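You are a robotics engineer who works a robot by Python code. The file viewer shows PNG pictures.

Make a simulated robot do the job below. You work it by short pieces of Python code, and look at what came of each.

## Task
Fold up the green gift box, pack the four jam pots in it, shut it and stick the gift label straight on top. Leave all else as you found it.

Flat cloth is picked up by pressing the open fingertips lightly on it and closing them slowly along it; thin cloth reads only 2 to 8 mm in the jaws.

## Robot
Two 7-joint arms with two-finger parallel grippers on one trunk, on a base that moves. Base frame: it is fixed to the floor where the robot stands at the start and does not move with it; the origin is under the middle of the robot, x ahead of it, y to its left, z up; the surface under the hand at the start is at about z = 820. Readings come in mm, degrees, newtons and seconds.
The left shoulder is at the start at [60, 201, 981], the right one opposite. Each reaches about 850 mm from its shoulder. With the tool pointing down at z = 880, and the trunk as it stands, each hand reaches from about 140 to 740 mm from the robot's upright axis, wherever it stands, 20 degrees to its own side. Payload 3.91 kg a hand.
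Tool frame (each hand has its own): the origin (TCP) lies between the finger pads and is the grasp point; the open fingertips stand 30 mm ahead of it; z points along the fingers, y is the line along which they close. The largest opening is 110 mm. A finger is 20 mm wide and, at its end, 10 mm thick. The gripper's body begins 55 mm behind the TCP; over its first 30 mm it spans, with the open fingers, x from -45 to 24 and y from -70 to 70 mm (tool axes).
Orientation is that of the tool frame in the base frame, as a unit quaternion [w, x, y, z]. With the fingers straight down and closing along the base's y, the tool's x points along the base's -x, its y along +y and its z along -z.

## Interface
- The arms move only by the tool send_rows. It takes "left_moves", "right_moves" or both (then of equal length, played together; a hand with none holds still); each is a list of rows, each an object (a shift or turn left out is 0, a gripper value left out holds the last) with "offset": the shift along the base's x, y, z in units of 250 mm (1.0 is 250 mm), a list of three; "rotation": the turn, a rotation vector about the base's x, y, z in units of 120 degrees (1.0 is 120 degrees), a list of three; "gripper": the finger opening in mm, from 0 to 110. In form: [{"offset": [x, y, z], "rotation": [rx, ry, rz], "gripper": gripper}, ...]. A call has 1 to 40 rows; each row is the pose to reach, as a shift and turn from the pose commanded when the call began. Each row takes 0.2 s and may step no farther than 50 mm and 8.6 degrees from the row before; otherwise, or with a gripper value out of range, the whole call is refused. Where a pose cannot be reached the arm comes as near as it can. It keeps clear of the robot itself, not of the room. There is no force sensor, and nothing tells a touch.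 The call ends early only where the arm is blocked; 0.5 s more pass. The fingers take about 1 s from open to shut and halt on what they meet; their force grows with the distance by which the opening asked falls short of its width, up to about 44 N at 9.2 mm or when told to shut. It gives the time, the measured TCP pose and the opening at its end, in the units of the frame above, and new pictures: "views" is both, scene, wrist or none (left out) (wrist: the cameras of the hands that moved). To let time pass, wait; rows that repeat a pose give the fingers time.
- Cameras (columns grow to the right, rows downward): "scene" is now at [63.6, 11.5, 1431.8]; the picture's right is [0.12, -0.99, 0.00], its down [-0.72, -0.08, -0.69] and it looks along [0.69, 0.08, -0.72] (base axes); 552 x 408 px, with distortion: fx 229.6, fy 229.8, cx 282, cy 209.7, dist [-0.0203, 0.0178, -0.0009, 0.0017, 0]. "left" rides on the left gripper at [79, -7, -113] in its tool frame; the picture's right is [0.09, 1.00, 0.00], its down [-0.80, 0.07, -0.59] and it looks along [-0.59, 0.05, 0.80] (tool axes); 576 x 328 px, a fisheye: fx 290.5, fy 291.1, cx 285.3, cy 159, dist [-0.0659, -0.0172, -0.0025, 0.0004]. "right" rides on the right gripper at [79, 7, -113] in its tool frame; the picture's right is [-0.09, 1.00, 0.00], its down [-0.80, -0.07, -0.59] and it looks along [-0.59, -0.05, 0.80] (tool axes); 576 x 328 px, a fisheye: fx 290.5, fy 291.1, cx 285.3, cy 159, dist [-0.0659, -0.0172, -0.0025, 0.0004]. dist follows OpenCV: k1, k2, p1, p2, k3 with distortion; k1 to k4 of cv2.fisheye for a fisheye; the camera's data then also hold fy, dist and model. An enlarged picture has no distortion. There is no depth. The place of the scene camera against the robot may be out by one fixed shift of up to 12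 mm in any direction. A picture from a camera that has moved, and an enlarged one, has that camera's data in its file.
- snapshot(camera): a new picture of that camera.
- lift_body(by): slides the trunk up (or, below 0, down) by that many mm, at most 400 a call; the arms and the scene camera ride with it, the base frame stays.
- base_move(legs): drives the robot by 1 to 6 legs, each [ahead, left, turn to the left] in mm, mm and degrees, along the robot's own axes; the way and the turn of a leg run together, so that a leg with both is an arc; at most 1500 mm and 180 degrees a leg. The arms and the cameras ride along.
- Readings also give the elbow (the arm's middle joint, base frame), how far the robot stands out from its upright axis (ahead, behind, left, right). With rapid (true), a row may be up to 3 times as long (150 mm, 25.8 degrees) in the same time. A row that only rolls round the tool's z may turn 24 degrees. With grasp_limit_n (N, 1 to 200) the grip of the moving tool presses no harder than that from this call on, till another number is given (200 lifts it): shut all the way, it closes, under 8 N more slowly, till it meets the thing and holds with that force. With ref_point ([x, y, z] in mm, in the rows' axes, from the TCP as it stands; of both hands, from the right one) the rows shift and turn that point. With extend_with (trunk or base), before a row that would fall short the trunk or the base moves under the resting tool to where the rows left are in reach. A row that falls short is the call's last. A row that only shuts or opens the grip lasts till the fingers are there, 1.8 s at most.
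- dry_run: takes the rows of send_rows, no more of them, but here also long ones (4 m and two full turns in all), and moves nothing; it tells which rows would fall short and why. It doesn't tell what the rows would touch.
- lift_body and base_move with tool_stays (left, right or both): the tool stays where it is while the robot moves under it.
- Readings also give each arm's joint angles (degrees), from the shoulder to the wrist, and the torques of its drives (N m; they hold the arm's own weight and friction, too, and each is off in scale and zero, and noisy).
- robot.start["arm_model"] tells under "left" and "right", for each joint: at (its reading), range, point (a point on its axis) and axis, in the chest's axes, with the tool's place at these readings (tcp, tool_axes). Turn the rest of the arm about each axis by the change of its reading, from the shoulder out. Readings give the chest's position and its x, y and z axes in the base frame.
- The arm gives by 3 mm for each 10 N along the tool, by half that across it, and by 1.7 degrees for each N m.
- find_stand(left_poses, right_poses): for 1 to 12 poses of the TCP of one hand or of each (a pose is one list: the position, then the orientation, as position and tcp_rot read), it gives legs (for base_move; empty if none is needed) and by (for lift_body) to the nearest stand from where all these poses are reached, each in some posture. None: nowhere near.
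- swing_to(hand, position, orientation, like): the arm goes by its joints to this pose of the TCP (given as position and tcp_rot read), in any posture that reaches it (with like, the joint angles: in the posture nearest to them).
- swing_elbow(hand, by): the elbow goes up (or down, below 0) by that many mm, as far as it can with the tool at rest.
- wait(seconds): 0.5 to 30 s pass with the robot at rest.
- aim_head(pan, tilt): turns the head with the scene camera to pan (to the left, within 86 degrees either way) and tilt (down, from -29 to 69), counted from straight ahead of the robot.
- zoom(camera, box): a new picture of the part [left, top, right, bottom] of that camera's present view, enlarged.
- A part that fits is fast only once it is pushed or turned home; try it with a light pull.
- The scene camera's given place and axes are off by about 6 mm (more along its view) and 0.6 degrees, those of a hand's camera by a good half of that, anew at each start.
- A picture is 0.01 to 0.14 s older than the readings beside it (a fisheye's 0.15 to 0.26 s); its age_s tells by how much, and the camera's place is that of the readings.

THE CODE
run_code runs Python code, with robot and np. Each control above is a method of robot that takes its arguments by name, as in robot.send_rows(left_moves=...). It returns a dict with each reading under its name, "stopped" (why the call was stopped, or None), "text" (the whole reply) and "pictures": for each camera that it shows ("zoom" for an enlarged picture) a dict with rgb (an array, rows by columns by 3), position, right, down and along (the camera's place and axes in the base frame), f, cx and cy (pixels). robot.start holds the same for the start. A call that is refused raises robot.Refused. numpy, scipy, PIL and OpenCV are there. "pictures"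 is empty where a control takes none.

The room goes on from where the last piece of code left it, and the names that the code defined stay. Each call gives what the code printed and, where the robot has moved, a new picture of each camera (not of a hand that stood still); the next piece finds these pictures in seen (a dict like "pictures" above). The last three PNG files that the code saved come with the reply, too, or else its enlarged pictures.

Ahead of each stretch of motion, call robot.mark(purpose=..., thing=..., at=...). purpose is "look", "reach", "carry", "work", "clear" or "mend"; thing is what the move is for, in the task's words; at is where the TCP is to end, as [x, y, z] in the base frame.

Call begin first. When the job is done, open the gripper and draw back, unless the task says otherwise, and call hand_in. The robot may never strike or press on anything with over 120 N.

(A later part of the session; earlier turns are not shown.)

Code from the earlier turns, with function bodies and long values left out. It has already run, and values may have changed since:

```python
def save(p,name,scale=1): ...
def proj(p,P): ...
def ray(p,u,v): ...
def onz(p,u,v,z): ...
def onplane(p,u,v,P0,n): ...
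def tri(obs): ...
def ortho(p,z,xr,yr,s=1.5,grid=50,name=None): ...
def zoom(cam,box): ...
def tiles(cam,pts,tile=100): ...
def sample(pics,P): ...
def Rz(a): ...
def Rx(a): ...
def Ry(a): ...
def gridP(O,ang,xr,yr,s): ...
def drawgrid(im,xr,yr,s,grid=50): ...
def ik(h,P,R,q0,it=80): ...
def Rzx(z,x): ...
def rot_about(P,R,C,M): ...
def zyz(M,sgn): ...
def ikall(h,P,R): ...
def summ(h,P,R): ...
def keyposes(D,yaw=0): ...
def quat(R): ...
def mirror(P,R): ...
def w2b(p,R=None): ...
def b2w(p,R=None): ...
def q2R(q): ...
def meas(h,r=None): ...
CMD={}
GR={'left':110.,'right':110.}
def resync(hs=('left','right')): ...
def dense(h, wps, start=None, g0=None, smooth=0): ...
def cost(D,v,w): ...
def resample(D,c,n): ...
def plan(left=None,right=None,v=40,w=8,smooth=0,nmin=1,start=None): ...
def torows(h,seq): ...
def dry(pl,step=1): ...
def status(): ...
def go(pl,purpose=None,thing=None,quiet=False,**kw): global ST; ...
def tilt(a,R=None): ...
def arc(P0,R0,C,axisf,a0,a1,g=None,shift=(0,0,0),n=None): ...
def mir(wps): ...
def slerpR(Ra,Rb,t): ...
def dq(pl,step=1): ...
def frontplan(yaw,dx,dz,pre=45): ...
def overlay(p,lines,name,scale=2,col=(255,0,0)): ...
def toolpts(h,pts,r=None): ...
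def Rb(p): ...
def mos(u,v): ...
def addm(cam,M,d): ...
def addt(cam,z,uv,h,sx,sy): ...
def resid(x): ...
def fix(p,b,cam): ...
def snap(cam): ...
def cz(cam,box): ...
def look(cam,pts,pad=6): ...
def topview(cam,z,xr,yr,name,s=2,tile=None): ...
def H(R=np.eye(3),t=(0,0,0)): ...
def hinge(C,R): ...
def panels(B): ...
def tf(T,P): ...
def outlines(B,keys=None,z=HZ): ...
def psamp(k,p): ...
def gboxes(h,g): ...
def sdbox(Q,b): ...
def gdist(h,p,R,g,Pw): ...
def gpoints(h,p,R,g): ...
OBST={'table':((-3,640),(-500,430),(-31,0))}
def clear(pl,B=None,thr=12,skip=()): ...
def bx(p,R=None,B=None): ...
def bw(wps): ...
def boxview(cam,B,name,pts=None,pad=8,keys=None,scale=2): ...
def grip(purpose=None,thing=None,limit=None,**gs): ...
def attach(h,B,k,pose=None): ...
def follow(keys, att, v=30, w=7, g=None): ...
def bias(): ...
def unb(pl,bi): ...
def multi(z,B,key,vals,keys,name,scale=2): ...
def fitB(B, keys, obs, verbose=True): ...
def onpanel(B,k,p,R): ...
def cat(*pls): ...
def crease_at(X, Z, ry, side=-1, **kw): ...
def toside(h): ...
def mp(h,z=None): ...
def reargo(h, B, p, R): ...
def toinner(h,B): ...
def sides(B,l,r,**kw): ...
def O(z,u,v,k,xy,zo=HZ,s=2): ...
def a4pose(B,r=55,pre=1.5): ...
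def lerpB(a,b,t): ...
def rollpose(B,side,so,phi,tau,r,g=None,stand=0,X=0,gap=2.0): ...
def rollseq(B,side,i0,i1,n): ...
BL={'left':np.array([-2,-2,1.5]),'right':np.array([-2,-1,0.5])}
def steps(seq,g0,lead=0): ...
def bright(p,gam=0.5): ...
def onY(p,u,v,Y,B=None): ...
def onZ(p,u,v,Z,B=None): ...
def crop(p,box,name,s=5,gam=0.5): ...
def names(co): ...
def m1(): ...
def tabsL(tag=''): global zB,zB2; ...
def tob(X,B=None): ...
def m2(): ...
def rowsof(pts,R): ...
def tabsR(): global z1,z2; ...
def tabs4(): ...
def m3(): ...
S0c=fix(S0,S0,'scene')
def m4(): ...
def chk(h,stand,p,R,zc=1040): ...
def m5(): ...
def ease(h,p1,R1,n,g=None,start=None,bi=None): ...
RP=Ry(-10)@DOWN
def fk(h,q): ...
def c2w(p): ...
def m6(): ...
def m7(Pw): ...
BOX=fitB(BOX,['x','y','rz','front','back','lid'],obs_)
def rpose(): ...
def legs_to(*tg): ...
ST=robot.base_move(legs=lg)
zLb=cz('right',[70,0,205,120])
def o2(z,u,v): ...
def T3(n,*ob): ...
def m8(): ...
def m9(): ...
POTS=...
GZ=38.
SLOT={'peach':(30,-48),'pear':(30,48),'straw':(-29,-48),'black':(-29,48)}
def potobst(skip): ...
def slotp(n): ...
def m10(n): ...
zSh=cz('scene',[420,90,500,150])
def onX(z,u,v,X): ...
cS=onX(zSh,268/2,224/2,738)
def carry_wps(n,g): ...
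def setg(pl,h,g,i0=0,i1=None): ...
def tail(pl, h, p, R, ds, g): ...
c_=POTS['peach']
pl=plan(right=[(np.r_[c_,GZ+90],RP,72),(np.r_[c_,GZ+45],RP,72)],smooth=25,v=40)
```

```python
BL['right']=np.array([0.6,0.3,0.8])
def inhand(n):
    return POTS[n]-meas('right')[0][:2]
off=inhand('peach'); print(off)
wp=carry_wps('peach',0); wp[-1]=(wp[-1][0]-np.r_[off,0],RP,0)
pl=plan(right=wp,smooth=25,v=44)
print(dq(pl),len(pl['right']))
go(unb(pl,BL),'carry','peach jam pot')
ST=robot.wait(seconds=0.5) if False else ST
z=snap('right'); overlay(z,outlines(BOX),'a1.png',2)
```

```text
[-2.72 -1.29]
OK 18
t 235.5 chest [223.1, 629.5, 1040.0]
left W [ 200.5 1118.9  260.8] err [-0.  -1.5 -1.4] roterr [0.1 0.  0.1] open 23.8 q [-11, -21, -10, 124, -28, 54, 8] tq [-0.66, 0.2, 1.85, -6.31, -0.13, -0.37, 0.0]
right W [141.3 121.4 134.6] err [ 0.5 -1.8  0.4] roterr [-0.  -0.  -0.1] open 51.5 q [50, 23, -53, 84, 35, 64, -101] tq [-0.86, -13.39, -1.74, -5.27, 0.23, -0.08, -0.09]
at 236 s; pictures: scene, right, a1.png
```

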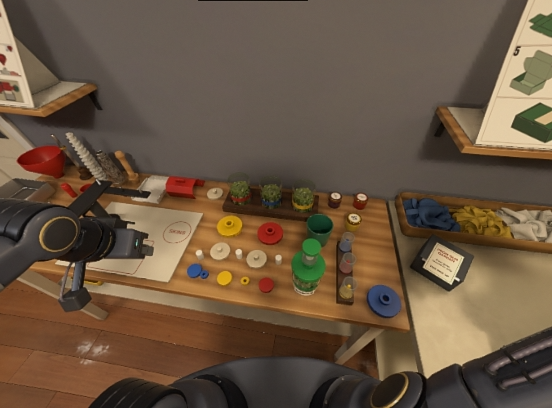

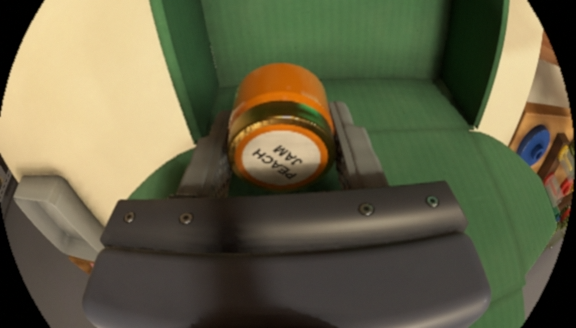

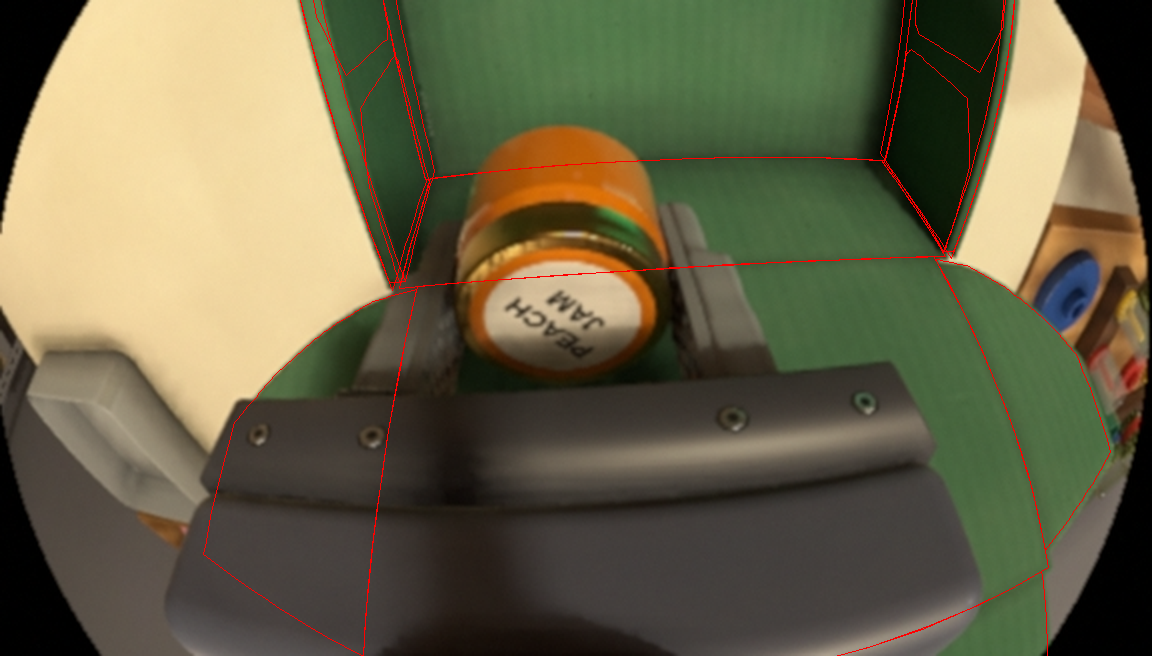

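```python
BL['right']=np.array([0.5,-1.5,0.4])
def place(n,off,zg):
    s=slotp(n); s[:2]-=off; s[2]=zg+2.5-0.6
    pl={'right':[]}; tail(pl,'right',s,RP,(68,38,16,5,0),0)
    ok=go(unb(pl,BL),'carry',n+' jam pot')
    if ok: grip('clear',n+' jam pot',right=66)
    return s
sp=place('peach',off,37.8)
z=snap('right'); save(z,'a1.png',1)
```

```text
t 236.8 chest [223.0, 629.8, 1040.1]
left W [ 200.4 1119.2  260.8] err [-0.1 -1.2 -1.4] roterr [0.1 0.  0.1] open 23.8 q [-11, -21, -10, 124, -28, 54, 8] tq [-0.44, 0.32, 1.82, -6.12, -0.19, -0.42, 0.01]
right W [141.1 124.4  39.2] err [ 0.3 -0.6 -0.1] roterr [-0.  -0.1 -0.1] open 51.5 q [57, 32, -46, 88, 44, 54, -109] tq [-1.19, -12.83, -1.93, -3.88, -0.04, -0.1, -0.01]
t 238.3 chest [223.1, 629.5, 1040.0]
left W [ 200.5 1118.9  260.9] err [-0.  -1.5 -1.3] roterr [0.1 0.  0.1] open 23.8 q [-11, -21, -10, 124, -28, 54, 8] tq [-0.56, 0.2, 1.85, -6.35, -0.14, -0.37, 0.0]
right W [139.7 124.5  39.5] err [-1.1 -0.5  0.2] roterr [-0.  -0.  -0.1] open 66.6 q [57, 32, -46, 88, 44, 54, -109] tq [-1.37, -15.58, -2.18, -4.74, 0.1, 0.07, -0.02]
at 238 s; pictures: scene, right, a1.png
```

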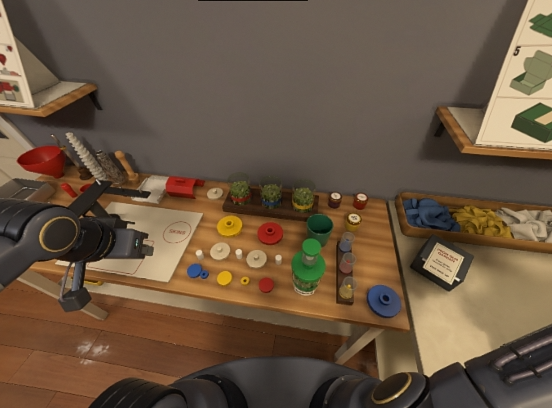

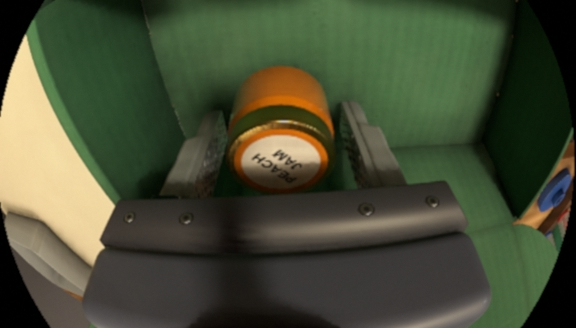

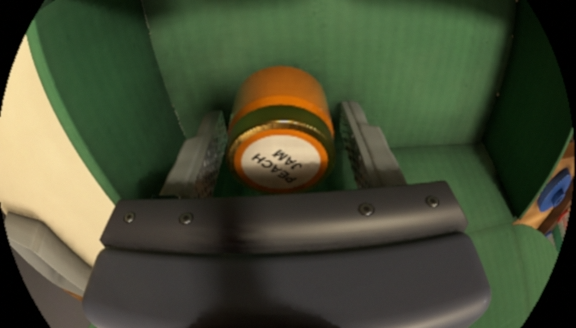

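```python
DONE=['peach']
def fetch(n,dry=False):
    c=POTS[n]; potobst(DONE+[n]); s=CMD['right'][0]+BL['right']
    wp=[(np.r_[s[:2],120],RP,70),(np.array([min(s[0],112),max(s[1],170)+20,195]),RP,70),(np.array([122,350,268.]),RP,70),(np.array([250,440,268.]),RP,70),(np.array([c[0]-60,min(c[1]-5,630),185]),RP,70),(np.r_[c,GZ+85],RP,70),(np.r_[c,GZ+48],RP,70)]
    pl=plan(right=wp,smooth=25,v=46); setg(pl,'right',66,0,3); setg(pl,'right',72,3); tail(pl,'right',np.r_[c,GZ],RP,(22,7,0),72)
    r=dq(pl); print(r,len(pl['right'])); clear(pl,BOX,thr=18)
    if dry or r!='OK': return False
    BL['right']=np.array([0.5,0.3,0.0])
    return go(unb(pl,BL),'reach',n+' jam pot',quiet=True) and grip('reach',n+' jam pot',limit=22,right=0)
fetch('pear')
```

```text
OK 24
clear(24 rows): right-body-lid 9.3@0; right-f--ssR 17.0@0; right-f--siR 17.0@0; right-body-dfR 9.9@0; right-wood 6.7@23; right-cup 16.1@22
t 245.6 chest [223.7, 630.2, 1040.5]
left W [ 201.7 1119.9  260.6] err [ 1.2 -0.5 -1.6] roterr [0.1 0.  0.1] open 23.8 q [-11, -22, -10, 124, -28, 54, 8] tq [-0.56, -0.19, 1.86, -6.31, -0.13, -0.35, 0.0]
right W [555.2 610.1  37.9] err [ 0.1 -3.5 -0.1] roterr [ 0.2 -0.   0.1] open 51.3 q [17, 50, 20, 79, -48, 50, 32] tq [-5.63, -17.2, 3.92, -4.98, -0.02, -0.14, -0.13]
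at 246 s; pictures: scene, right
```

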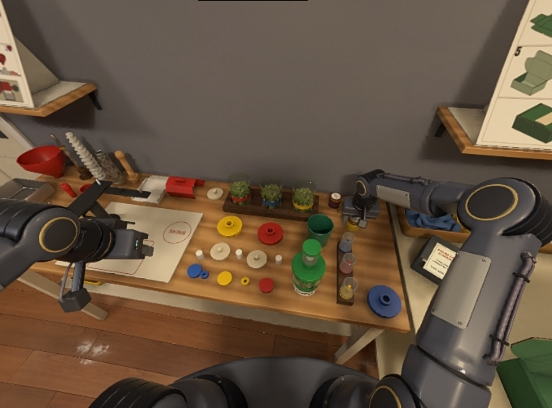

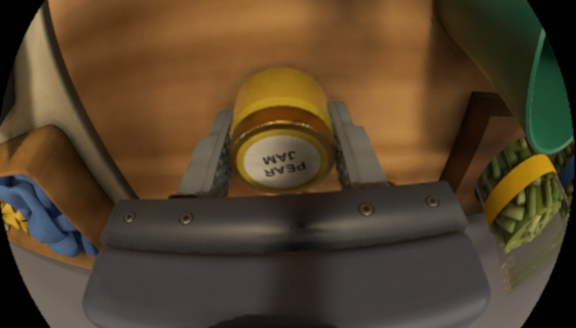

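```python
def deliver(n):
    off=inhand(n); off[1]=0; zg=meas('right')[0][2]
    BL['right']=np.array([0.0,-1.0,0.3])
    s=slotp(n); s[:2]-=off; s[2]=zg+2.5-0.5
    wp=carry_wps(n,0); wp[-1]=(np.r_[s[:2],135],RP,0); wp.append((s+[0,0,68],RP,0))
    pl=plan(right=wp,smooth=25,v=45); tail(pl,'right',s,RP,(38,16,5,0),0)
    r=dq(pl); print(off,r,len(pl['right']))
    if r!='OK': return False
    if not go(unb(pl,BL),'carry',n+' jam pot'): return False
    if not 49<ST['right_opening']<54: print('opening?'); return False
    grip('clear',n+' jam pot',right=66); DONE.append(n); return True
deliver('pear')
```

```text
[0.35 0.  ] OK 23
t 250.5 chest [223.6, 628.9, 1041.1]
left W [ 200.4 1119.3  261.7] err [-0.1 -1.1 -0.5] roterr [0.1 0.  0.1] open 23.8 q [-11, -21, -10, 124, -28, 54, 8] tq [-0.49, 0.37, 1.84, -6.21, -0.19, -0.38, 0.05]
right W [137.9 219.2  40.5] err [-0.4 -0.   0.9] roterr [ 0.2 -0.1  0.2] open 51.3 q [46, 21, -49, 110, 41, 41, -110] tq [-0.92, -11.43, -0.96, -3.45, 0.11, -0.12, -0.04]
t 251.9 chest [223.5, 629.0, 1041.0]
left W [ 200.3 1119.3  261.7] err [-0.2 -1.1 -0.5] roterr [0.1 0.  0.1] open 23.8 q [-11, -21, -10, 124, -28, 54, 8] tq [-0.66, 0.22, 1.8, -6.39, -0.13, -0.35, 0.0]
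right W [138.1 219.2  39.4] err [-0.2  0.  -0.2] roterr [ 0.2 -0.1  0.2] open 66.4 q [46, 21, -48, 110, 41, 41, -110] tq [-1.31, -10.86, -1.12, -3.82, 0.17, -0.05, -0.08]
at 252 s; pictures: scene, right
```

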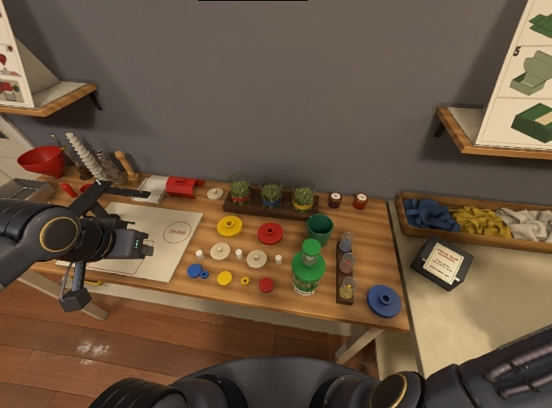

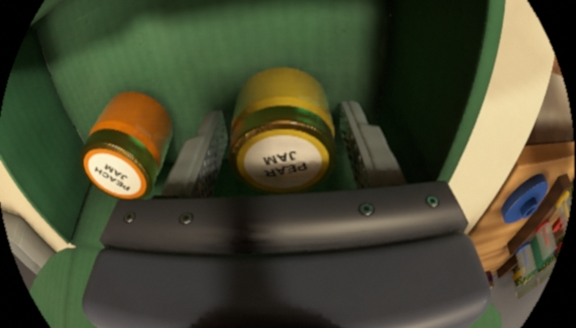

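```python
fetch('straw')
```

```text
OK 24
clear(24 rows): right-body-lid 12.2@0; right-f+-ssL 14.2@0; right-f+-siL 14.2@0; right-body-dfL 12.2@0; right-wood 6.7@23
t 259.2 chest [224.0, 631.1, 1040.5]
left W [ 200.9 1120.6  261. ] err [ 0.4  0.1 -1.2] roterr [0.1 0.  0.1] open 23.8 q [-11, -22, -10, 124, -28, 54, 8] tq [-0.6, -0.01, 1.88, -6.3, -0.13, -0.35, 0.0]
right W [667.1 581.7  37.4] err [ 0.   1.4 -0.6] roterr [-0.   0.2 -0.2] open 51.2 q [13, 67, 15, 38, -37, 66, 12] tq [-7.23, -20.76, 2.32, -5.75, 0.06, -0.22, -0.06]
at 259 s; pictures: scene, right
```

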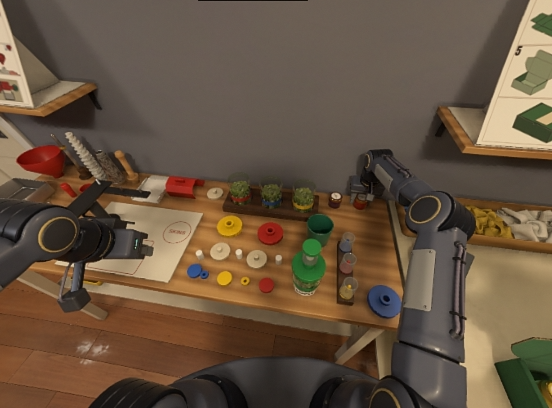

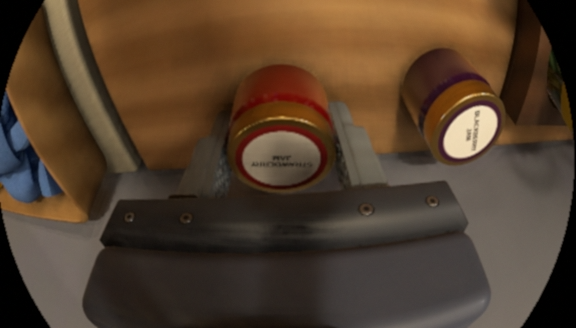

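```python
deliver('straw')
```

```text
[0.5 0. ] OK 27
t 265.6 chest [224.6, 628.1, 1041.8]
left W [ 200.1 1118.8  262.5] err [-0.4 -1.7  0.3] roterr [0.1 0.  0.1] open 23.8 q [-11, -21, -10, 124, -28, 54, 8] tq [-0.49, 0.1, 1.83, -6.34, -0.13, -0.36, -0.01]
right W [ 78.2 124.6  39.7] err [-0.9  1.4  0.6] roterr [-0.   0.1 -0.1] open 51.2 q [60, 35, -55, 90, 52, 59, -122] tq [-1.08, -15.89, -3.3, -4.1, 0.07, 0.03, 0.0]
t 266.4 chest [224.5, 628.2, 1041.8]
left W [ 200.  1118.9  262.4] err [-0.5 -1.5  0.2] roterr [0.1 0.  0.1] open 23.8 q [-11, -21, -10, 124, -28, 54, 8] tq [-0.57, 0.16, 1.89, -6.41, -0.14, -0.34, 0.0]
right W [ 78.3 125.   40. ] err [-0.8  1.8  0.9] roterr [-0.   0.1 -0.1] open 66.3 q [60, 35, -55, 90, 52, 59, -122] tq [-1.11, -15.29, -3.03, -4.23, 0.16, 0.03, -0.06]
at 266 s; pictures: scene, right
```

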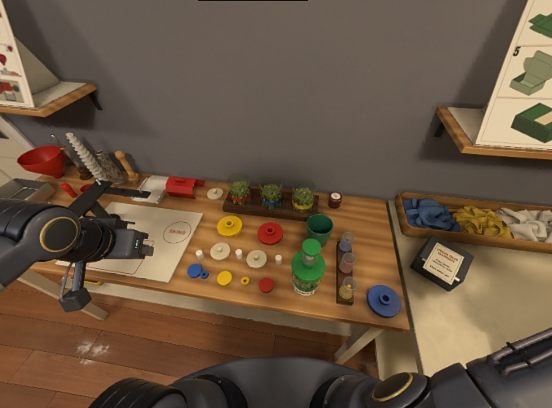

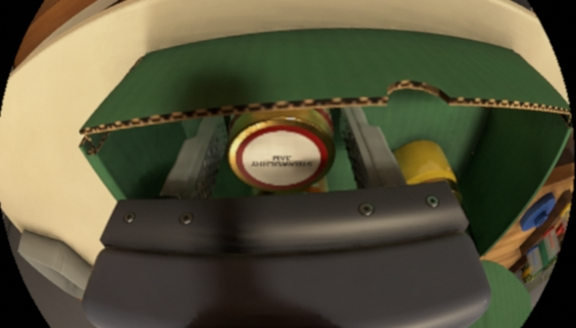

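```python
fetch('black')
```

```text
OK 26
clear(26 rows): right-f--ssR 15.7@0; right-f--siR 15.7@0; right-rack 12.3@25; right-wood 6.7@25
t 274.3 chest [223.2, 629.9, 1040.0]
left W [ 201.  1121.2  262.2] err [0.5 0.7 0. ] roterr [0.1 0.  0.1] open 23.8 q [-11, -22, -10, 124, -28, 54, 8] tq [-0.57, 0.57, 1.84, -6.46, -0.14, -0.39, 0.0]
right W [656.7 679.3  38.6] err [0.4 0.2 0.6] roterr [-0.   0.2 -0.1] open 51.2 q [7, 70, 21, 40, -45, 67, 24] tq [-6.65, -18.77, 2.68, -4.31, 0.17, -0.13, -0.11]
at 274 s; pictures: scene, right
```

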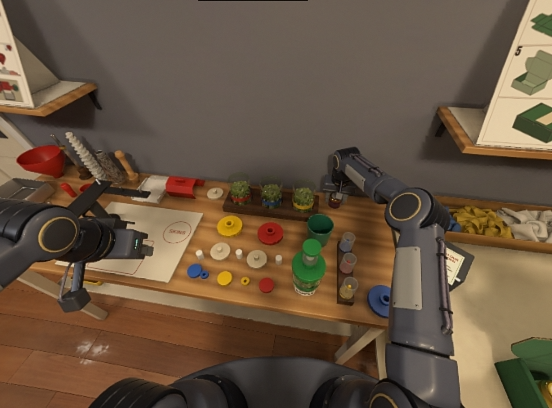

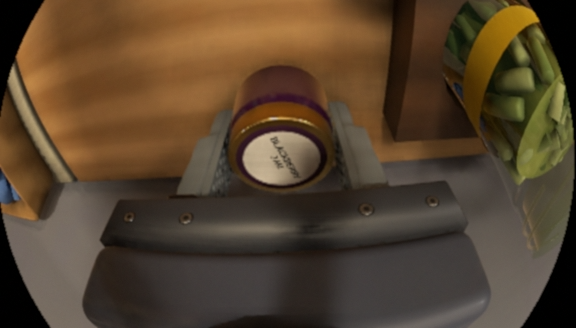

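```python
deliver('black')
zLs2=cz('scene',[405,232,480,296])
```

```text
[0.13 0.  ] OK 26
t 279.8 chest [223.6, 629.3, 1041.4]
left W [ 201.1 1120.1  262.1] err [ 0.6 -0.3 -0.1] roterr [0.1 0.  0.1] open 23.8 q [-11, -21, -10, 124, -28, 54, 8] tq [-0.49, 0.42, 1.88, -6.07, -0.19, -0.41, 0.03]
right W [ 77.9 218.8  41.6] err [-1.6 -0.4  1.3] roterr [ 0.1 -0.1  0.1] open 51.2 q [49, 23, -57, 111, 49, 46, -126] tq [-0.87, -10.72, -1.84, -3.29, 0.07, -0.18, -0.03]
t 281.0 chest [223.5, 629.1, 1041.3]
left W [ 200.9 1120.   262.1] err [ 0.4 -0.5 -0.1] roterr [0.1 0.  0.1] open 23.8 q [-11, -21, -10, 124, -28, 54, 8] tq [-0.55, 0.17, 1.78, -6.27, -0.14, -0.36, 0.01]
right W [ 78.9 219.2  39.7] err [-0.6  0.  -0.6] roterr [ 0.1 -0.1  0.1] open 66.1 q [50, 23, -57, 112, 50, 46, -126] tq [-0.57, -11.58, -1.83, -3.43, 0.12, 0.06, -0.09]
at 281 s; pictures: scene, right, 825_zoom.png
```

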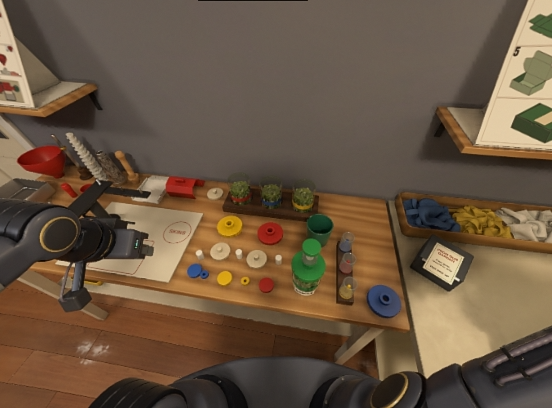

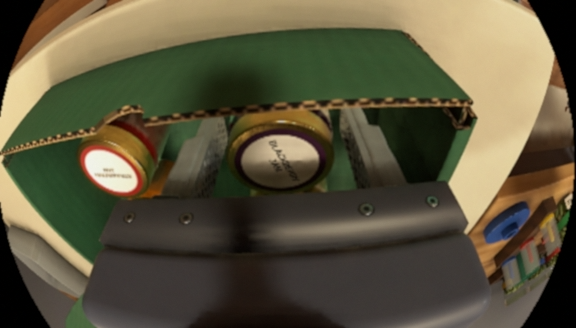

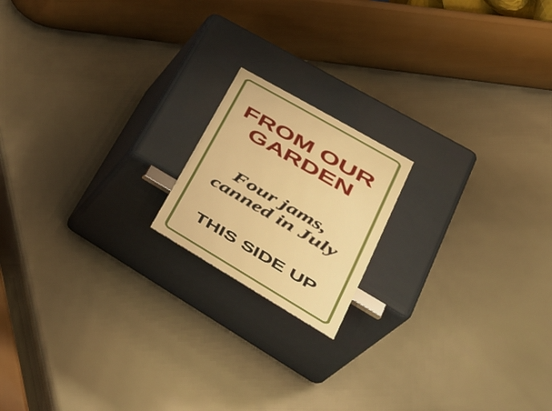

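```python
def dfpose(B,side,beta=20,back=0,nrm=0):
    s=1 if side=='L' else -1; b=np.radians(beta)
    z=np.array([-np.cos(b),-s*np.sin(b),0]); x=np.array([-np.sin(b),s*np.cos(b),0]); y=np.cross(z,x)
    tip=np.array([148.4+97.6,s*(107.5+39.8),1.25+nrm]); T=panels(B)['df'+side][0]
    return tf(T,tip-z*(30+back)), T[:3,:3]@np.stack([x,y,z],1)
def tkpose(B,s=37,al=90,back=0,nrm=0,ov=16):
    a=np.radians(al); z=np.array([-np.cos(a),-np.sin(a),0]); x=np.array([-np.sin(a),np.cos(a),0]); y=np.cross(z,x)
    tip=np.array([292.9+s,103-ov,1.25+nrm]); T=panels(B)['tuck'][0]
    return tf(T,tip-z*(30+back)), T[:3,:3]@np.stack([x,y,z],1)
def hpose(tip,yaw,pitch,cam):
    # level hand, jaws one above the other; cam=+1: camera on the hand's left
    z=Rz(yaw)@Ry(pitch)@np.array([1.,0,0]); x=Rz(yaw)@np.array([0,cam,0.]); y=np.cross(z,x)
    return np.array(tip,float)-30*z, np.stack([x,y,z],1)
def m11():
    B0=dict(BOX); S=lambda **k:dict(B0,**k)
    L=[('df0',dfpose(S(),'L')),('df48',dfpose(S(dfL=48),'L')),('df96',dfpose(S(dfL=96),'L')),('lid45',dfpose(S(dfL=96,lid=46),'L')),
       ('tk0',tkpose(S(lid=46))),('tk50',tkpose(S(lid=46,tuck=50))),('tk100',tkpose(S(lid=50,tuck=102))),('tkin',tkpose(S(lid=69,tuck=102))),
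       ('lab+',hpose((372,392,66),-34,8,1)),('lab-',hpose((372,392,66),-34,8,-1)),('put+',hpose((65,150,92),0,8,1)),('put-',hpose((65,150,92),0,8,-1))]
    Rr=[('df0',dfpose(S(),'R')),('df96',dfpose(S(dfR=96),'R')),('lid45',dfpose(S(dfR=96,lid=46),'R')),('press',(np.array([70,150,150.]),RP)),('press2',(np.array([160,150,110.]),RP))]
    for st in ((-450,190,0),):
        print(st)
        for n,(p_,R_) in L: print(' L',n,np.round(p_),chk('left',st,p_,R_))
        for n,(p_,R_) in Rr: print(' R',n,np.round(p_),chk('right',st,p_,R_))
m11()
```

```text
(-450, 190, 0)
 L df0 [188. 328. 202.] b0 psi -27..129 best 21 m27 [-5, 55, 0, 40, 0, 87, -84] | b1 psi -27..129 best 63 m23 [9, 61, 48, 40, 140, -92, 110]
 L df48 [151. 311. 203.] b0 psi -27..132 best 12 m56 [-18, 40, -13, 71, 0, 58, -36] | b1 psi -27..51 best -27 m27 [-42, 53, -63, 71, -137, -67, 120]
 L df96 [139. 273. 203.] b0 psi -27..114 best -6 m60 [-42, 45, -37, 75, -1, 54, 20] | b1 psi 9..114 best 48 m43 [2, 46, 40, 75, 121, -71, -127]
 L lid45 [ 60. 273. 130.] b0 psi -27..102 best 27 m23 [-12, 41, 13, 126, -140, 62, 147] | b1 psi -27..132 best -27 m25 [-69, 59, -55, 126, 19, -35, 26]
 L tk0 [ 56. 287. 204.] b0 psi 48..147 best 96 m38 [55, 79, 82, 90, -8, 56, -131] | b1 psi -18..147 best 33 m39 [25, 46, 19, 90, -123, -76, 4]
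 L tk50 [ 45. 287. 175.] b0 psi -18..147 best 36 m41 [29, 49, 22, 93, 54, 73, 130] | b1 psi -18..147 best 33 m40 [27, 49, 18, 93, -123, -75, -51]
 L tk100 [ 57. 287. 138.] b0 psi -21..141 best 59 m53 [44, 64, 46, 88, 31, 62, 86] | b1 psi -21..141 best 33 m39 [26, 55, 16, 88, -124, -75, -109]
 L tkin [ 43. 287.  94.] b0 psi -21..135 best 54 m51 [42, 66, 37, 89, 36, 63, 58] | b1 psi -21..135 best 33 m38 [28, 59, 15, 89, -125, -74, -134]
 L lab+ [347. 409.  70.] b0 psi -27..147 best 24 m35 [18, 75, 4, 46, 91, 41, 137] | b1 psi -27..147 best 21 m43 [17, 75, 1, 46, -86, -43, -43]
 L lab- [347. 409.  70.] b0 psi -27..147 best 21 m43 [17, 75, 1, 46, 94, 43, -43] | b1 psi -27..147 best 24 m35 [18, 75, 4, 46, -89, -41, 137]
 L put+ [ 35. 150.  96.] b0 psi -27..117 best -27 m35 [-75, 77, -37, 117, -125, 55, 97] | b1 psi -27..117 best -27 m35 [-75, 77, -37, 117, 55, -55, -83]
 L put- [ 35. 150.  96.] b0 psi -27..117 best -27 m35 [-75, 77, -37, 117, -125, 55, -83] | b1 psi -27..117 best -27 m35 [-75, 77, -37, 117, 55, -55, 97]
 R df0 [188.  13. 202.] b0 psi -27..126 best 21 m26 [-2, 55, 0, 39, 0, 89, -88] | b1 psi -27..126 best -21 m21 [-16, 60, -48, 39, -141, -94, 79]
 R df96 [139.  68. 203.] b0 psi -27..114 best -6 m62 [-40, 43, -39, 77, 1, 53, 15] | b1 psi 12..114 best 51 m42 [9, 44, 44, 77, 119, -72, -130]
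 R lid45 [ 60.  68. 130.] b0 psi -12..105 best 39 m17 [9, 42, 30, 129, -146, 66, 137] | b1 psi -27..135 best -27 m22 [-64, 58, -58, 129, 9, -39, 31]
 R press [ 70. 150. 150.] b0 psi -27..111 best -3 m63 [-45, 45, -32, 86, -1, 51, 21] | b1 psi 12..111 best 51 m42 [3, 49, 44, 86, 121, -71, -122]
 R press2 [160. 150. 110.] b0 psi -27..129 best -3 m58 [-33, 58, -26, 65, 0, 56, 17] | b1 psi 14..129 best 59 m39 [2, 64, 47, 65, 113, -75, -132]
at 281 s; pictures: none, as the robot has not moved
```

```python
s_=CMD['right'][0]
pl=plan(right=[(np.r_[s_[:2],130],RP,66),(np.array([75,300,240.]),RP,30)],smooth=25,v=45)
r_=robot.dry_run(right_moves=torows('right',pl['right'])); print({k:v for k,v in r_.items() if k!='pictures'})
```

```text
{'stopped': None, 'text': 'every row is in reach', 'every row is in reach': ''}
at 281 s; pictures: scene
```

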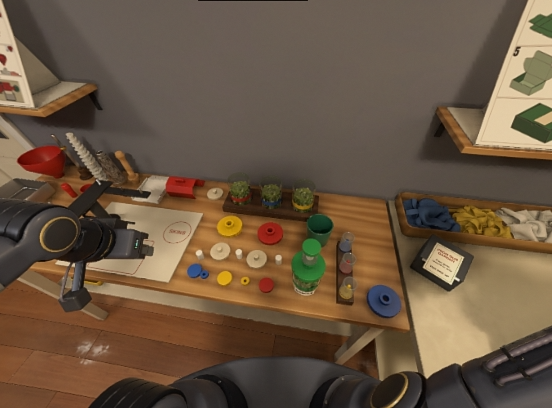

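```python
s_=CMD['right'][0]
pl=plan(right=[(np.r_[s_[:2],125],RP,66),(np.array([60,290,215.]),RP,26)],smooth=25,v=42); setg(pl,'right',66,0,2); setg(pl,'right',26,2)
print(dq(pl)); 
go(pl,'clear','jam pots',quiet=True)
zIn=snap('right'); save(zIn,'a1.png',2)
lg=legs_to((-400,775,0),(-455,190,0)); print(lg)
robot.mark(purpose='reach',thing='lid of the green gift box',at=[float(x) for x in w2b([-400,-310,215])])
ST=robot.base_move(legs=lg); print(ST['stopped'],ST['time_s'],rpose()); resync(); status()
zb=look('scene',[bx([-85,-180,0]),bx([90,180,295]),bx([-85,180,0]),bx([90,-180,295])],3); save(zb,'a2.png',2); overlay(zb,outlines(BOX),'a3.png',2)
```

```text
OK
[[-323.8, 26.4, -9.5], [-55.0, -585.0, 0.0]]
None 287.8 [-461.76  198.12    0.65]
left W [-130.4  495.5  262. ] err [0. 0. 0.] roterr [0. 0. 0.] open 23.8 q [-11, -21, -10, 124, -28, 54, 8] tq [-0.87, 0.3, 1.78, -6.4, -0.02, -0.33, -0.04]
right W [-399.3 -302.3  213.4] err [0. 0. 0.] roterr [0. 0. 0.] open 26.1 q [38, -27, -41, 114, -13, 63, -68] tq [0.89, -1.5, 1.88, -5.76, 0.15, -0.24, -0.09]
at 288 s; pictures: scene, right, left, a1.png, a2.png, a3.png
```

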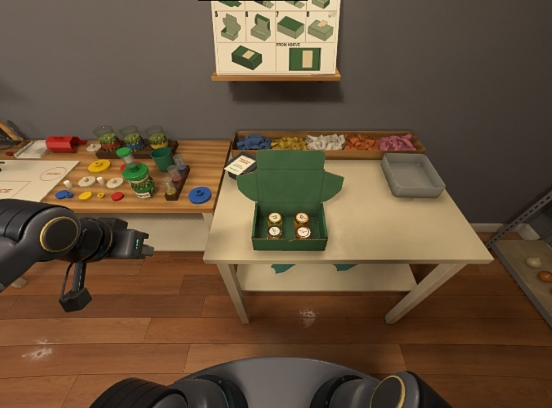

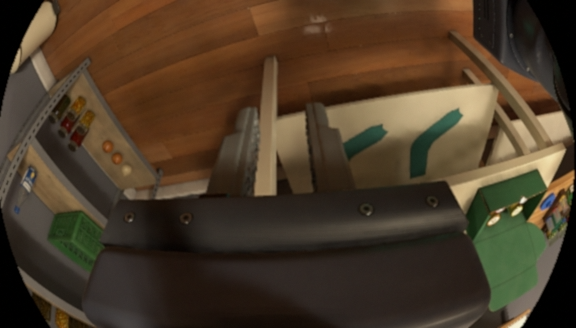

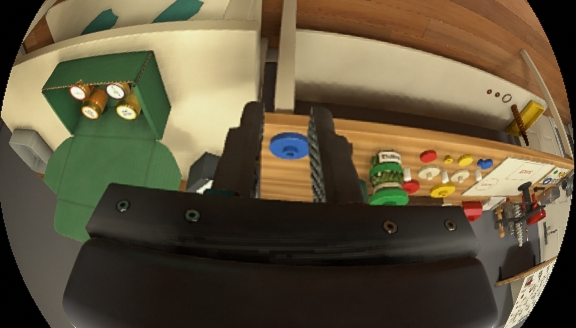

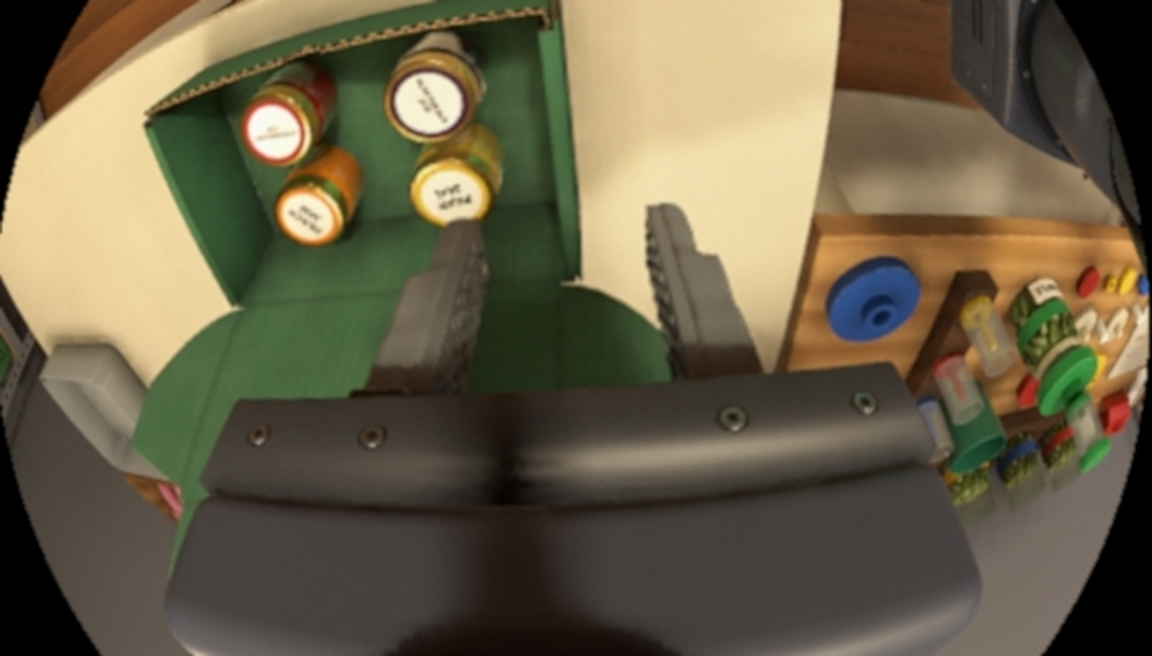

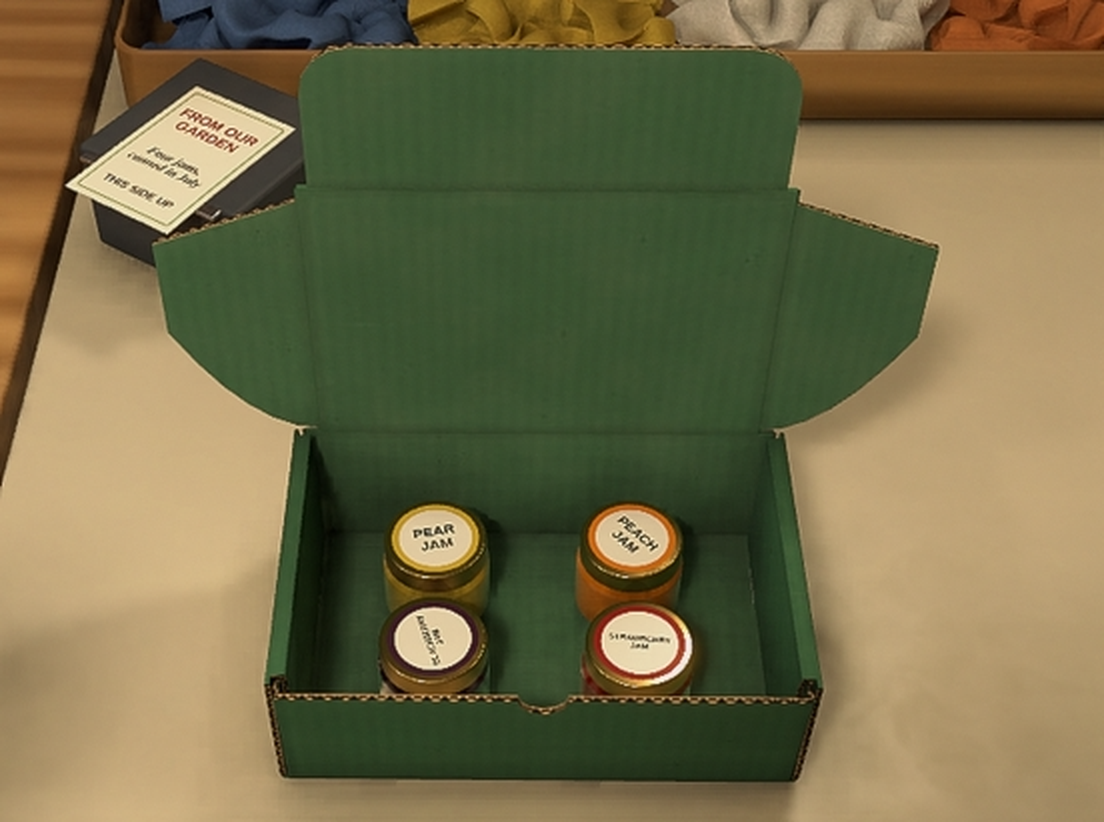

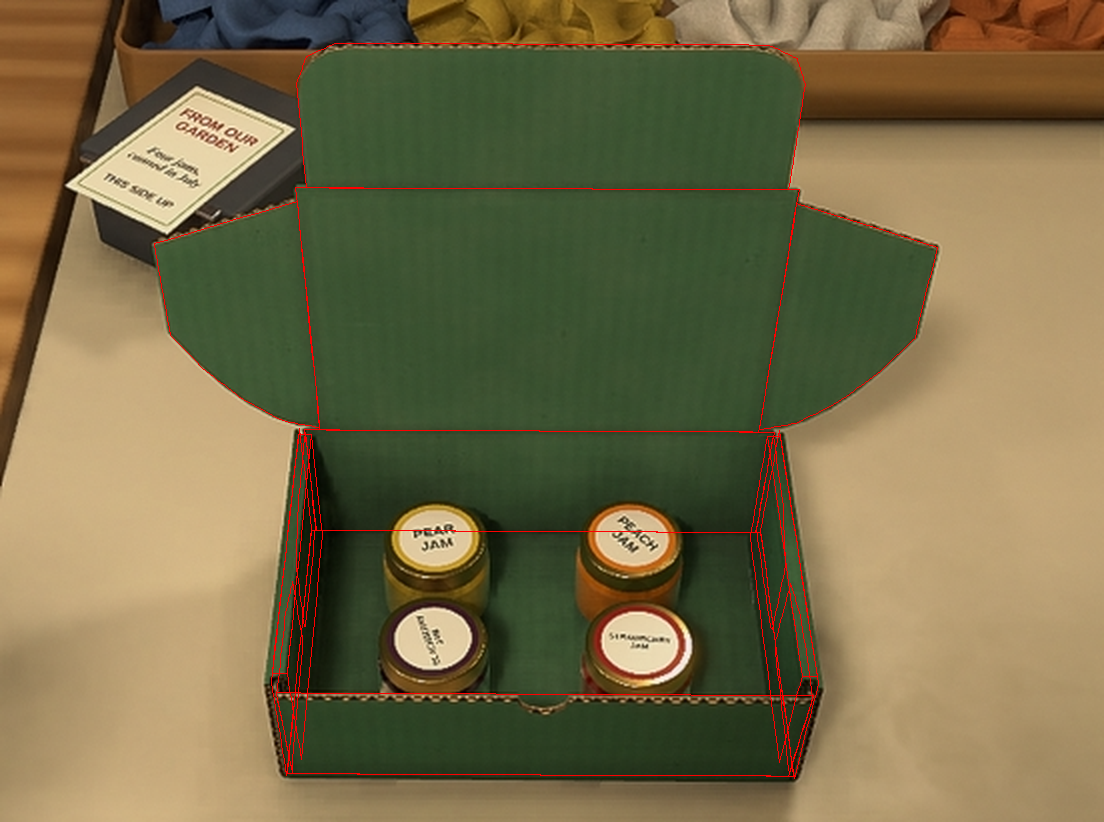

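```python
zLs3=cz('scene',[218,148,266,184]); save(zLs3,'a1.png',2); save(zLs2,'a2.png',2)
```

```text
at 288 s; pictures: a1.png, a2.png
```

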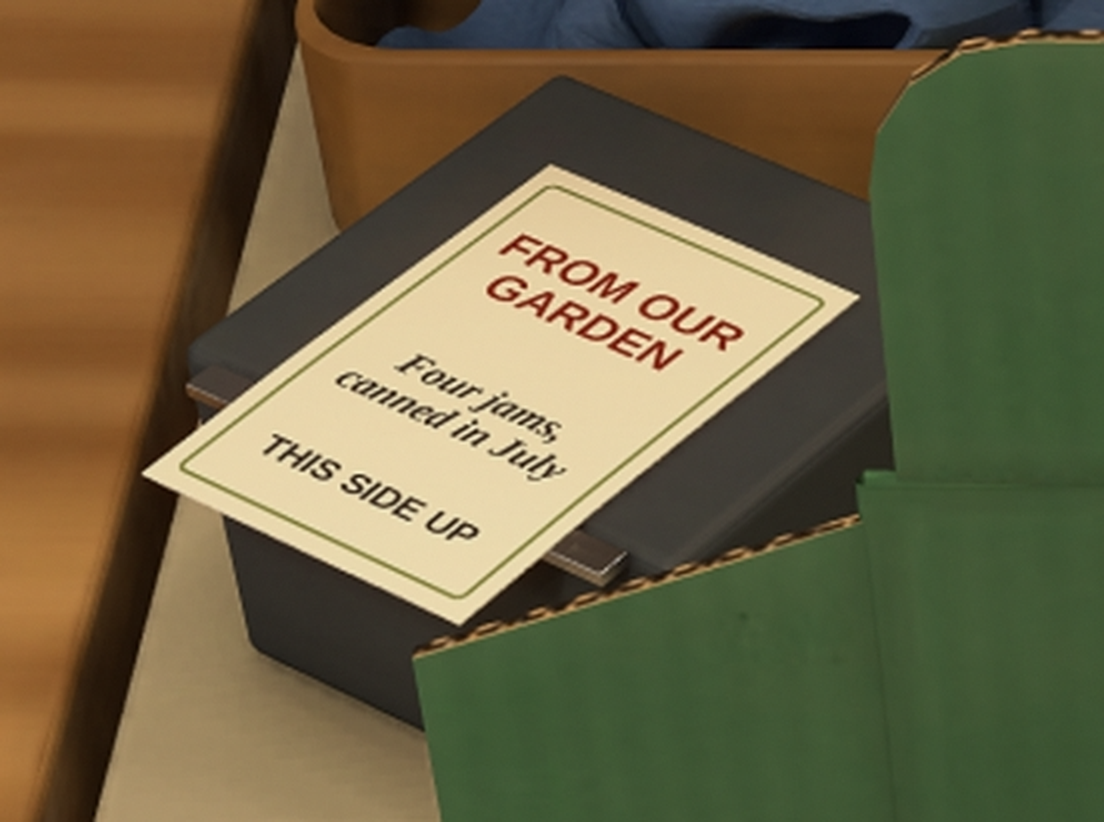

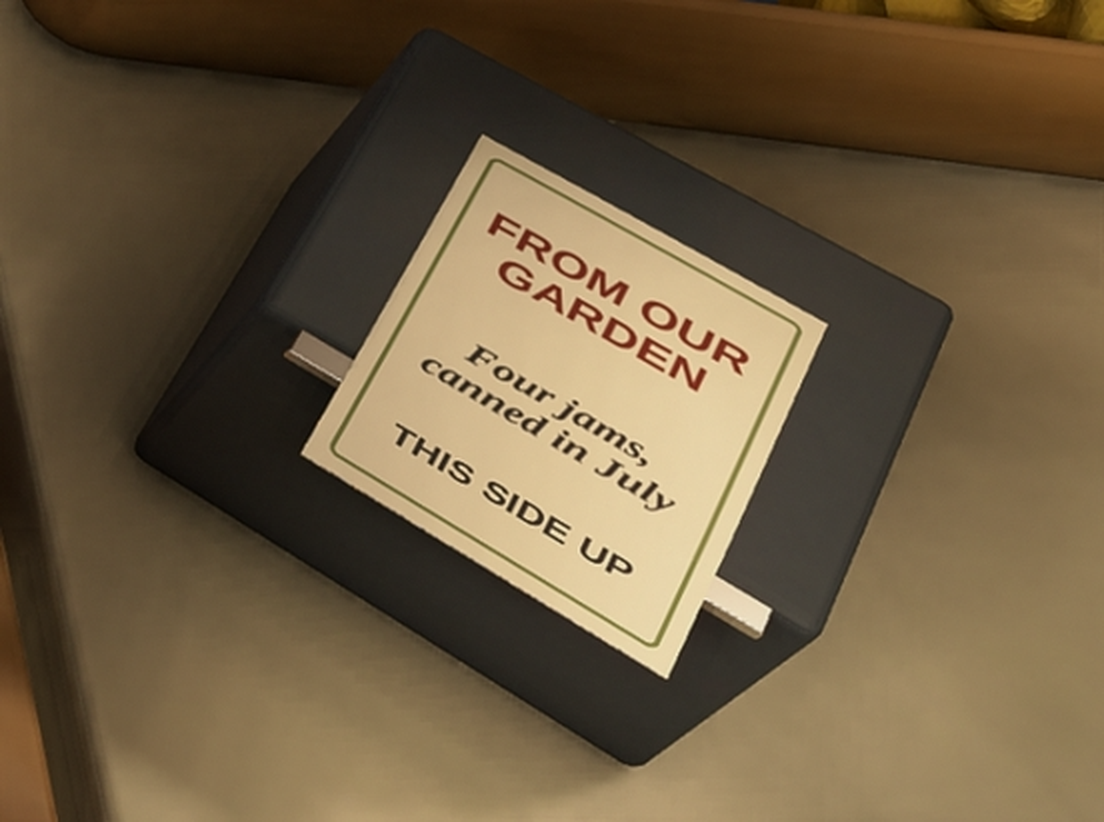

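```python
def m12():
    L=np.array([T3('TL',(zLs3,551,163),(zLs2,482,134),(zLb,815,924)),T3('TR',(zLs3,861,296),(zLs2,828,323),(zLb,481,760)),T3('BR',(zLs3,459,625),(zLs2,668,679),(zLb,566,291)),T3('BL',(zLs3,141,473),(zLs2,301,454),(zLb,970,564))])
    print('sides',[round(float(np.linalg.norm(L[i]-L[(i+1)%4])),1) for i in range(4)])
    ax=(L[0]+L[1]-L[2]-L[3])/2; print('yaw',np.degrees(np.arctan2(ax[1],ax[0])),'centre',L.mean(0),'near edge',(L[2]+L[3])/2)
    a=T3('bar L',(zLs3,187,386),(zLs2,286,349)); b=T3('bar R',(zLs3,603,574),(zLs2,762,631)); u=ax/np.linalg.norm(ax)
    print('overhang',((a+b)/2-(L[2]+L[3])/2)@u); f=T3('foot BL',(zLs3,252,648),(zLs2,135,450)); print('face',(f-(L[2]+L[3])/2)@u)
    return L
LAB=m12()
for k_ in ('peach','pear','straw','black'): OBST.pop(k_,None)
for k_,v_ in SLOT.items():
    q_=bx([v_[0],v_[1],0]); OBST['p_'+k_]=((q_[0]-26,q_[0]+26),(q_[1]-26,q_[1]+26),(0,48))
OBST['table']=((-3,740),(-497,452),(-31,0))
def dfplan(beta=12,th=45,phi=96):
    B0=dict(BOX,dfL=0,dfR=0); wl={}
    for h,s in (('left','L'),('right','R')):
        p1,R1=dfpose(B0,s,beta,back=60); p2,R2=dfpose(B0,s,beta,back=30); sg=1 if s=='L' else -1
        wl[h]=[(p1+[-90,sg*20,25],slerpR(CMD[h][1],R1,0.85),24),(p1,R1,24),(p2,R2,24)]
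    pl=plan(left=wl['left'],right=wl['right'],smooth=22,v=46)
    for h,s in (('left','L'),('right','R')):
        setg(pl,h,GR[h]); pl[h]+=[dfpose(B0,s,beta,back=b)+(GR[h],) for b in (12,3,0)]
    att={h:('df'+s,attach(h,B0,'df'+s,dfpose(B0,s,beta))) for h,s in (('left','L'),('right','R'))}
    f1,B1=follow([B0,dict(B0,dfL=phi,dfR=phi)],att,v=30,w=8,g=0)
    f2,B2=follow([dict(B0,dfL=phi,dfR=phi),dict(B0,dfL=phi,dfR=phi,lid=th)],att,v=30,w=6,g=0)
    return pl,f1,B1,f2,B2
pl,f1,B1,f2,B2=dfplan()
print(len(pl['left']),len(f1['left']),len(f2['left']),dq(pl),dq(cat(pl,f1)),dq(cat(pl,f1,f2)))
clear(pl,BOX,thr=15); clear(f1,lambda i:B1[i],thr=15,skip=('dfL','dfR')); clear(f2,lambda i:B2[i],thr=15,skip=('dfL','dfR'))
```

```text
TL [472.7 373.9  73.6] [0.4 1.2 0.8]
TR [430.6 310.1  73.9] [0.1 1.1 1.1]
BR [335.1 373.1  72.6] [0.4 1.3 1. ]
BL [377.4 436.8  72.5] [0.5 1.4 1. ]
sides [76.4, 114.5, 76.5, 114.2]
yaw -33.44676387971685 centre [403.94 373.46  73.16] near edge [356.24 404.97  72.57]
bar L [404.  433.4  71.8] [0.6 0.6]
bar R [348.9 349.8  72.7] [0.7 0.7]
overhang 24.216148156399115
foot BL [416.1 435.5  -0.5] [0.2 0.2]
face 32.35194951032036
19 13 8 OK OK OK
clear(19 rows): left-f+-dfL 10.7@16; left-f--dfL 10.6@16; right-f+-dfR 11.6@16; right-f--dfR 11.7@16
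clear(13 rows): left-body-tuck 6.2@12; right-body-tuck 6.1@12
clear(8 rows): left-body-tuck 6.2@7; right-body-tuck 6.1@7
at 288 s; pictures: scene
```

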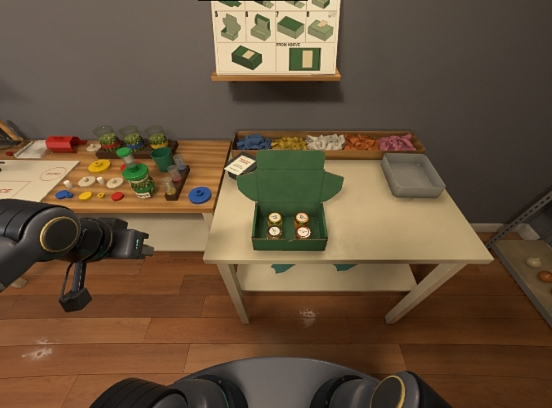

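```python
BETA=16
pl,f1,B1,f2,B2=dfplan(beta=BETA)
def tuckplan(Bc,start=None):
    p1,R1=dfpose(Bc,'L',BETA,back=38); p3,R3=tkpose(Bc,back=55); p4,R4=tkpose(Bc,back=28)
    a=plan(left=[(p1,R1,20),(p1+[-8,75,12],slerpR(R1,R3,0.3),20),(p3,R3,20),(p4,R4,20)],smooth=10,v=40,start=start)
    a['left']=a['left']+[tkpose(Bc,back=b)+(20,) for b in (10,2,0)]
    if 'right' in a: a['right']=a['right']+[a['right'][-1]]*3
    return a
def tuckfold(Bc,lid1=50,lid2=69,tk=102):
    att={'left':('tuck',attach('left',Bc,'tuck',tkpose(Bc)))}
    return follow([Bc,dict(Bc,lid=lid1,tuck=tk),dict(Bc,lid=lid2,tuck=tk)],att,v=25,w=8,g=0)
Bc=dict(BOX,dfL=90,dfR=90,lid=45,tuck=0)
allp=cat(pl,f1,f2); a_=tuckplan(Bc,start={'left':allp['left']}); t_,Bt=tuckfold(Bc)
print(len(a_['left']),len(t_['left']),dq(allp),dq(a_),dq(cat(a_,t_)))
clear(f2,lambda i:B2[i],thr=15,skip=('dfL','dfR'))
clear({'left':a_['left'][len(allp['left']):]},Bc,thr=12); clear(t_,lambda i:Bt[i],thr=12,skip=('tuck',))
```

```text
59 16 OK OK OK
clear(8 rows): left-body-tuck 12.7@0; right-body-tuck 12.7@7
clear(19 rows): left-f--dfL 11.1@0; left-f+-tuck 8.7@16; left-f--tuck 8.6@16
clear(16 rows): left-f--dfL -0.7@13; left-f+-dfL 9.0@13; left-f+-front 8.1@15; left-f+-feL 7.9@15; left-f--feL 5.4@15; left-f+-soL 4.5@15; left-f--soL 2.1@15; left-f+-ssL 4.6@15; left-f--ssL 2.1@15; left-f+-siL 4.9@15; left-f--siL 2.6@15
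at 288 s; pictures: scene
```

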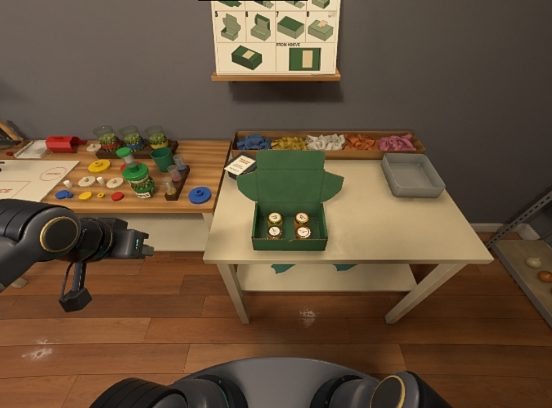

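```python
BL={'left':np.array([-0.3,-0.5,0.3]),'right':np.array([-0.3,-0.3,0.3])}
go(unb(pl,BL),'reach','dust flaps of the green gift box')
z=snap('left'); overlay(z,outlines(BOX),'a1.png',2); z=snap('right'); overlay(z,outlines(BOX),'a2.png',2)
```

```text
t 292.8 chest [-69.7, 3.7, 1041.0]
left W [188.9 326.3 201.4] err [ 0.3  0.  -0.5] roterr [ 0.  -0.1  0. ] open 23.8 q [-9, 58, -4, 35, 0, 89, -83] tq [-7.85, -18.33, 0.97, -6.44, 0.39, -0.02, 0.01]
right W [189.5  14.  201.7] err [ 0.8 -0.9 -0.2] roterr [ 0.1  0.1 -0.2] open 26.1 q [2, 56, 12, 36, -14, 91, -83] tq [-6.55, -18.56, 2.16, -5.81, 0.33, 0.06, -0.01]
at 293 s; pictures: scene, right, left, a1.png, a2.png
```

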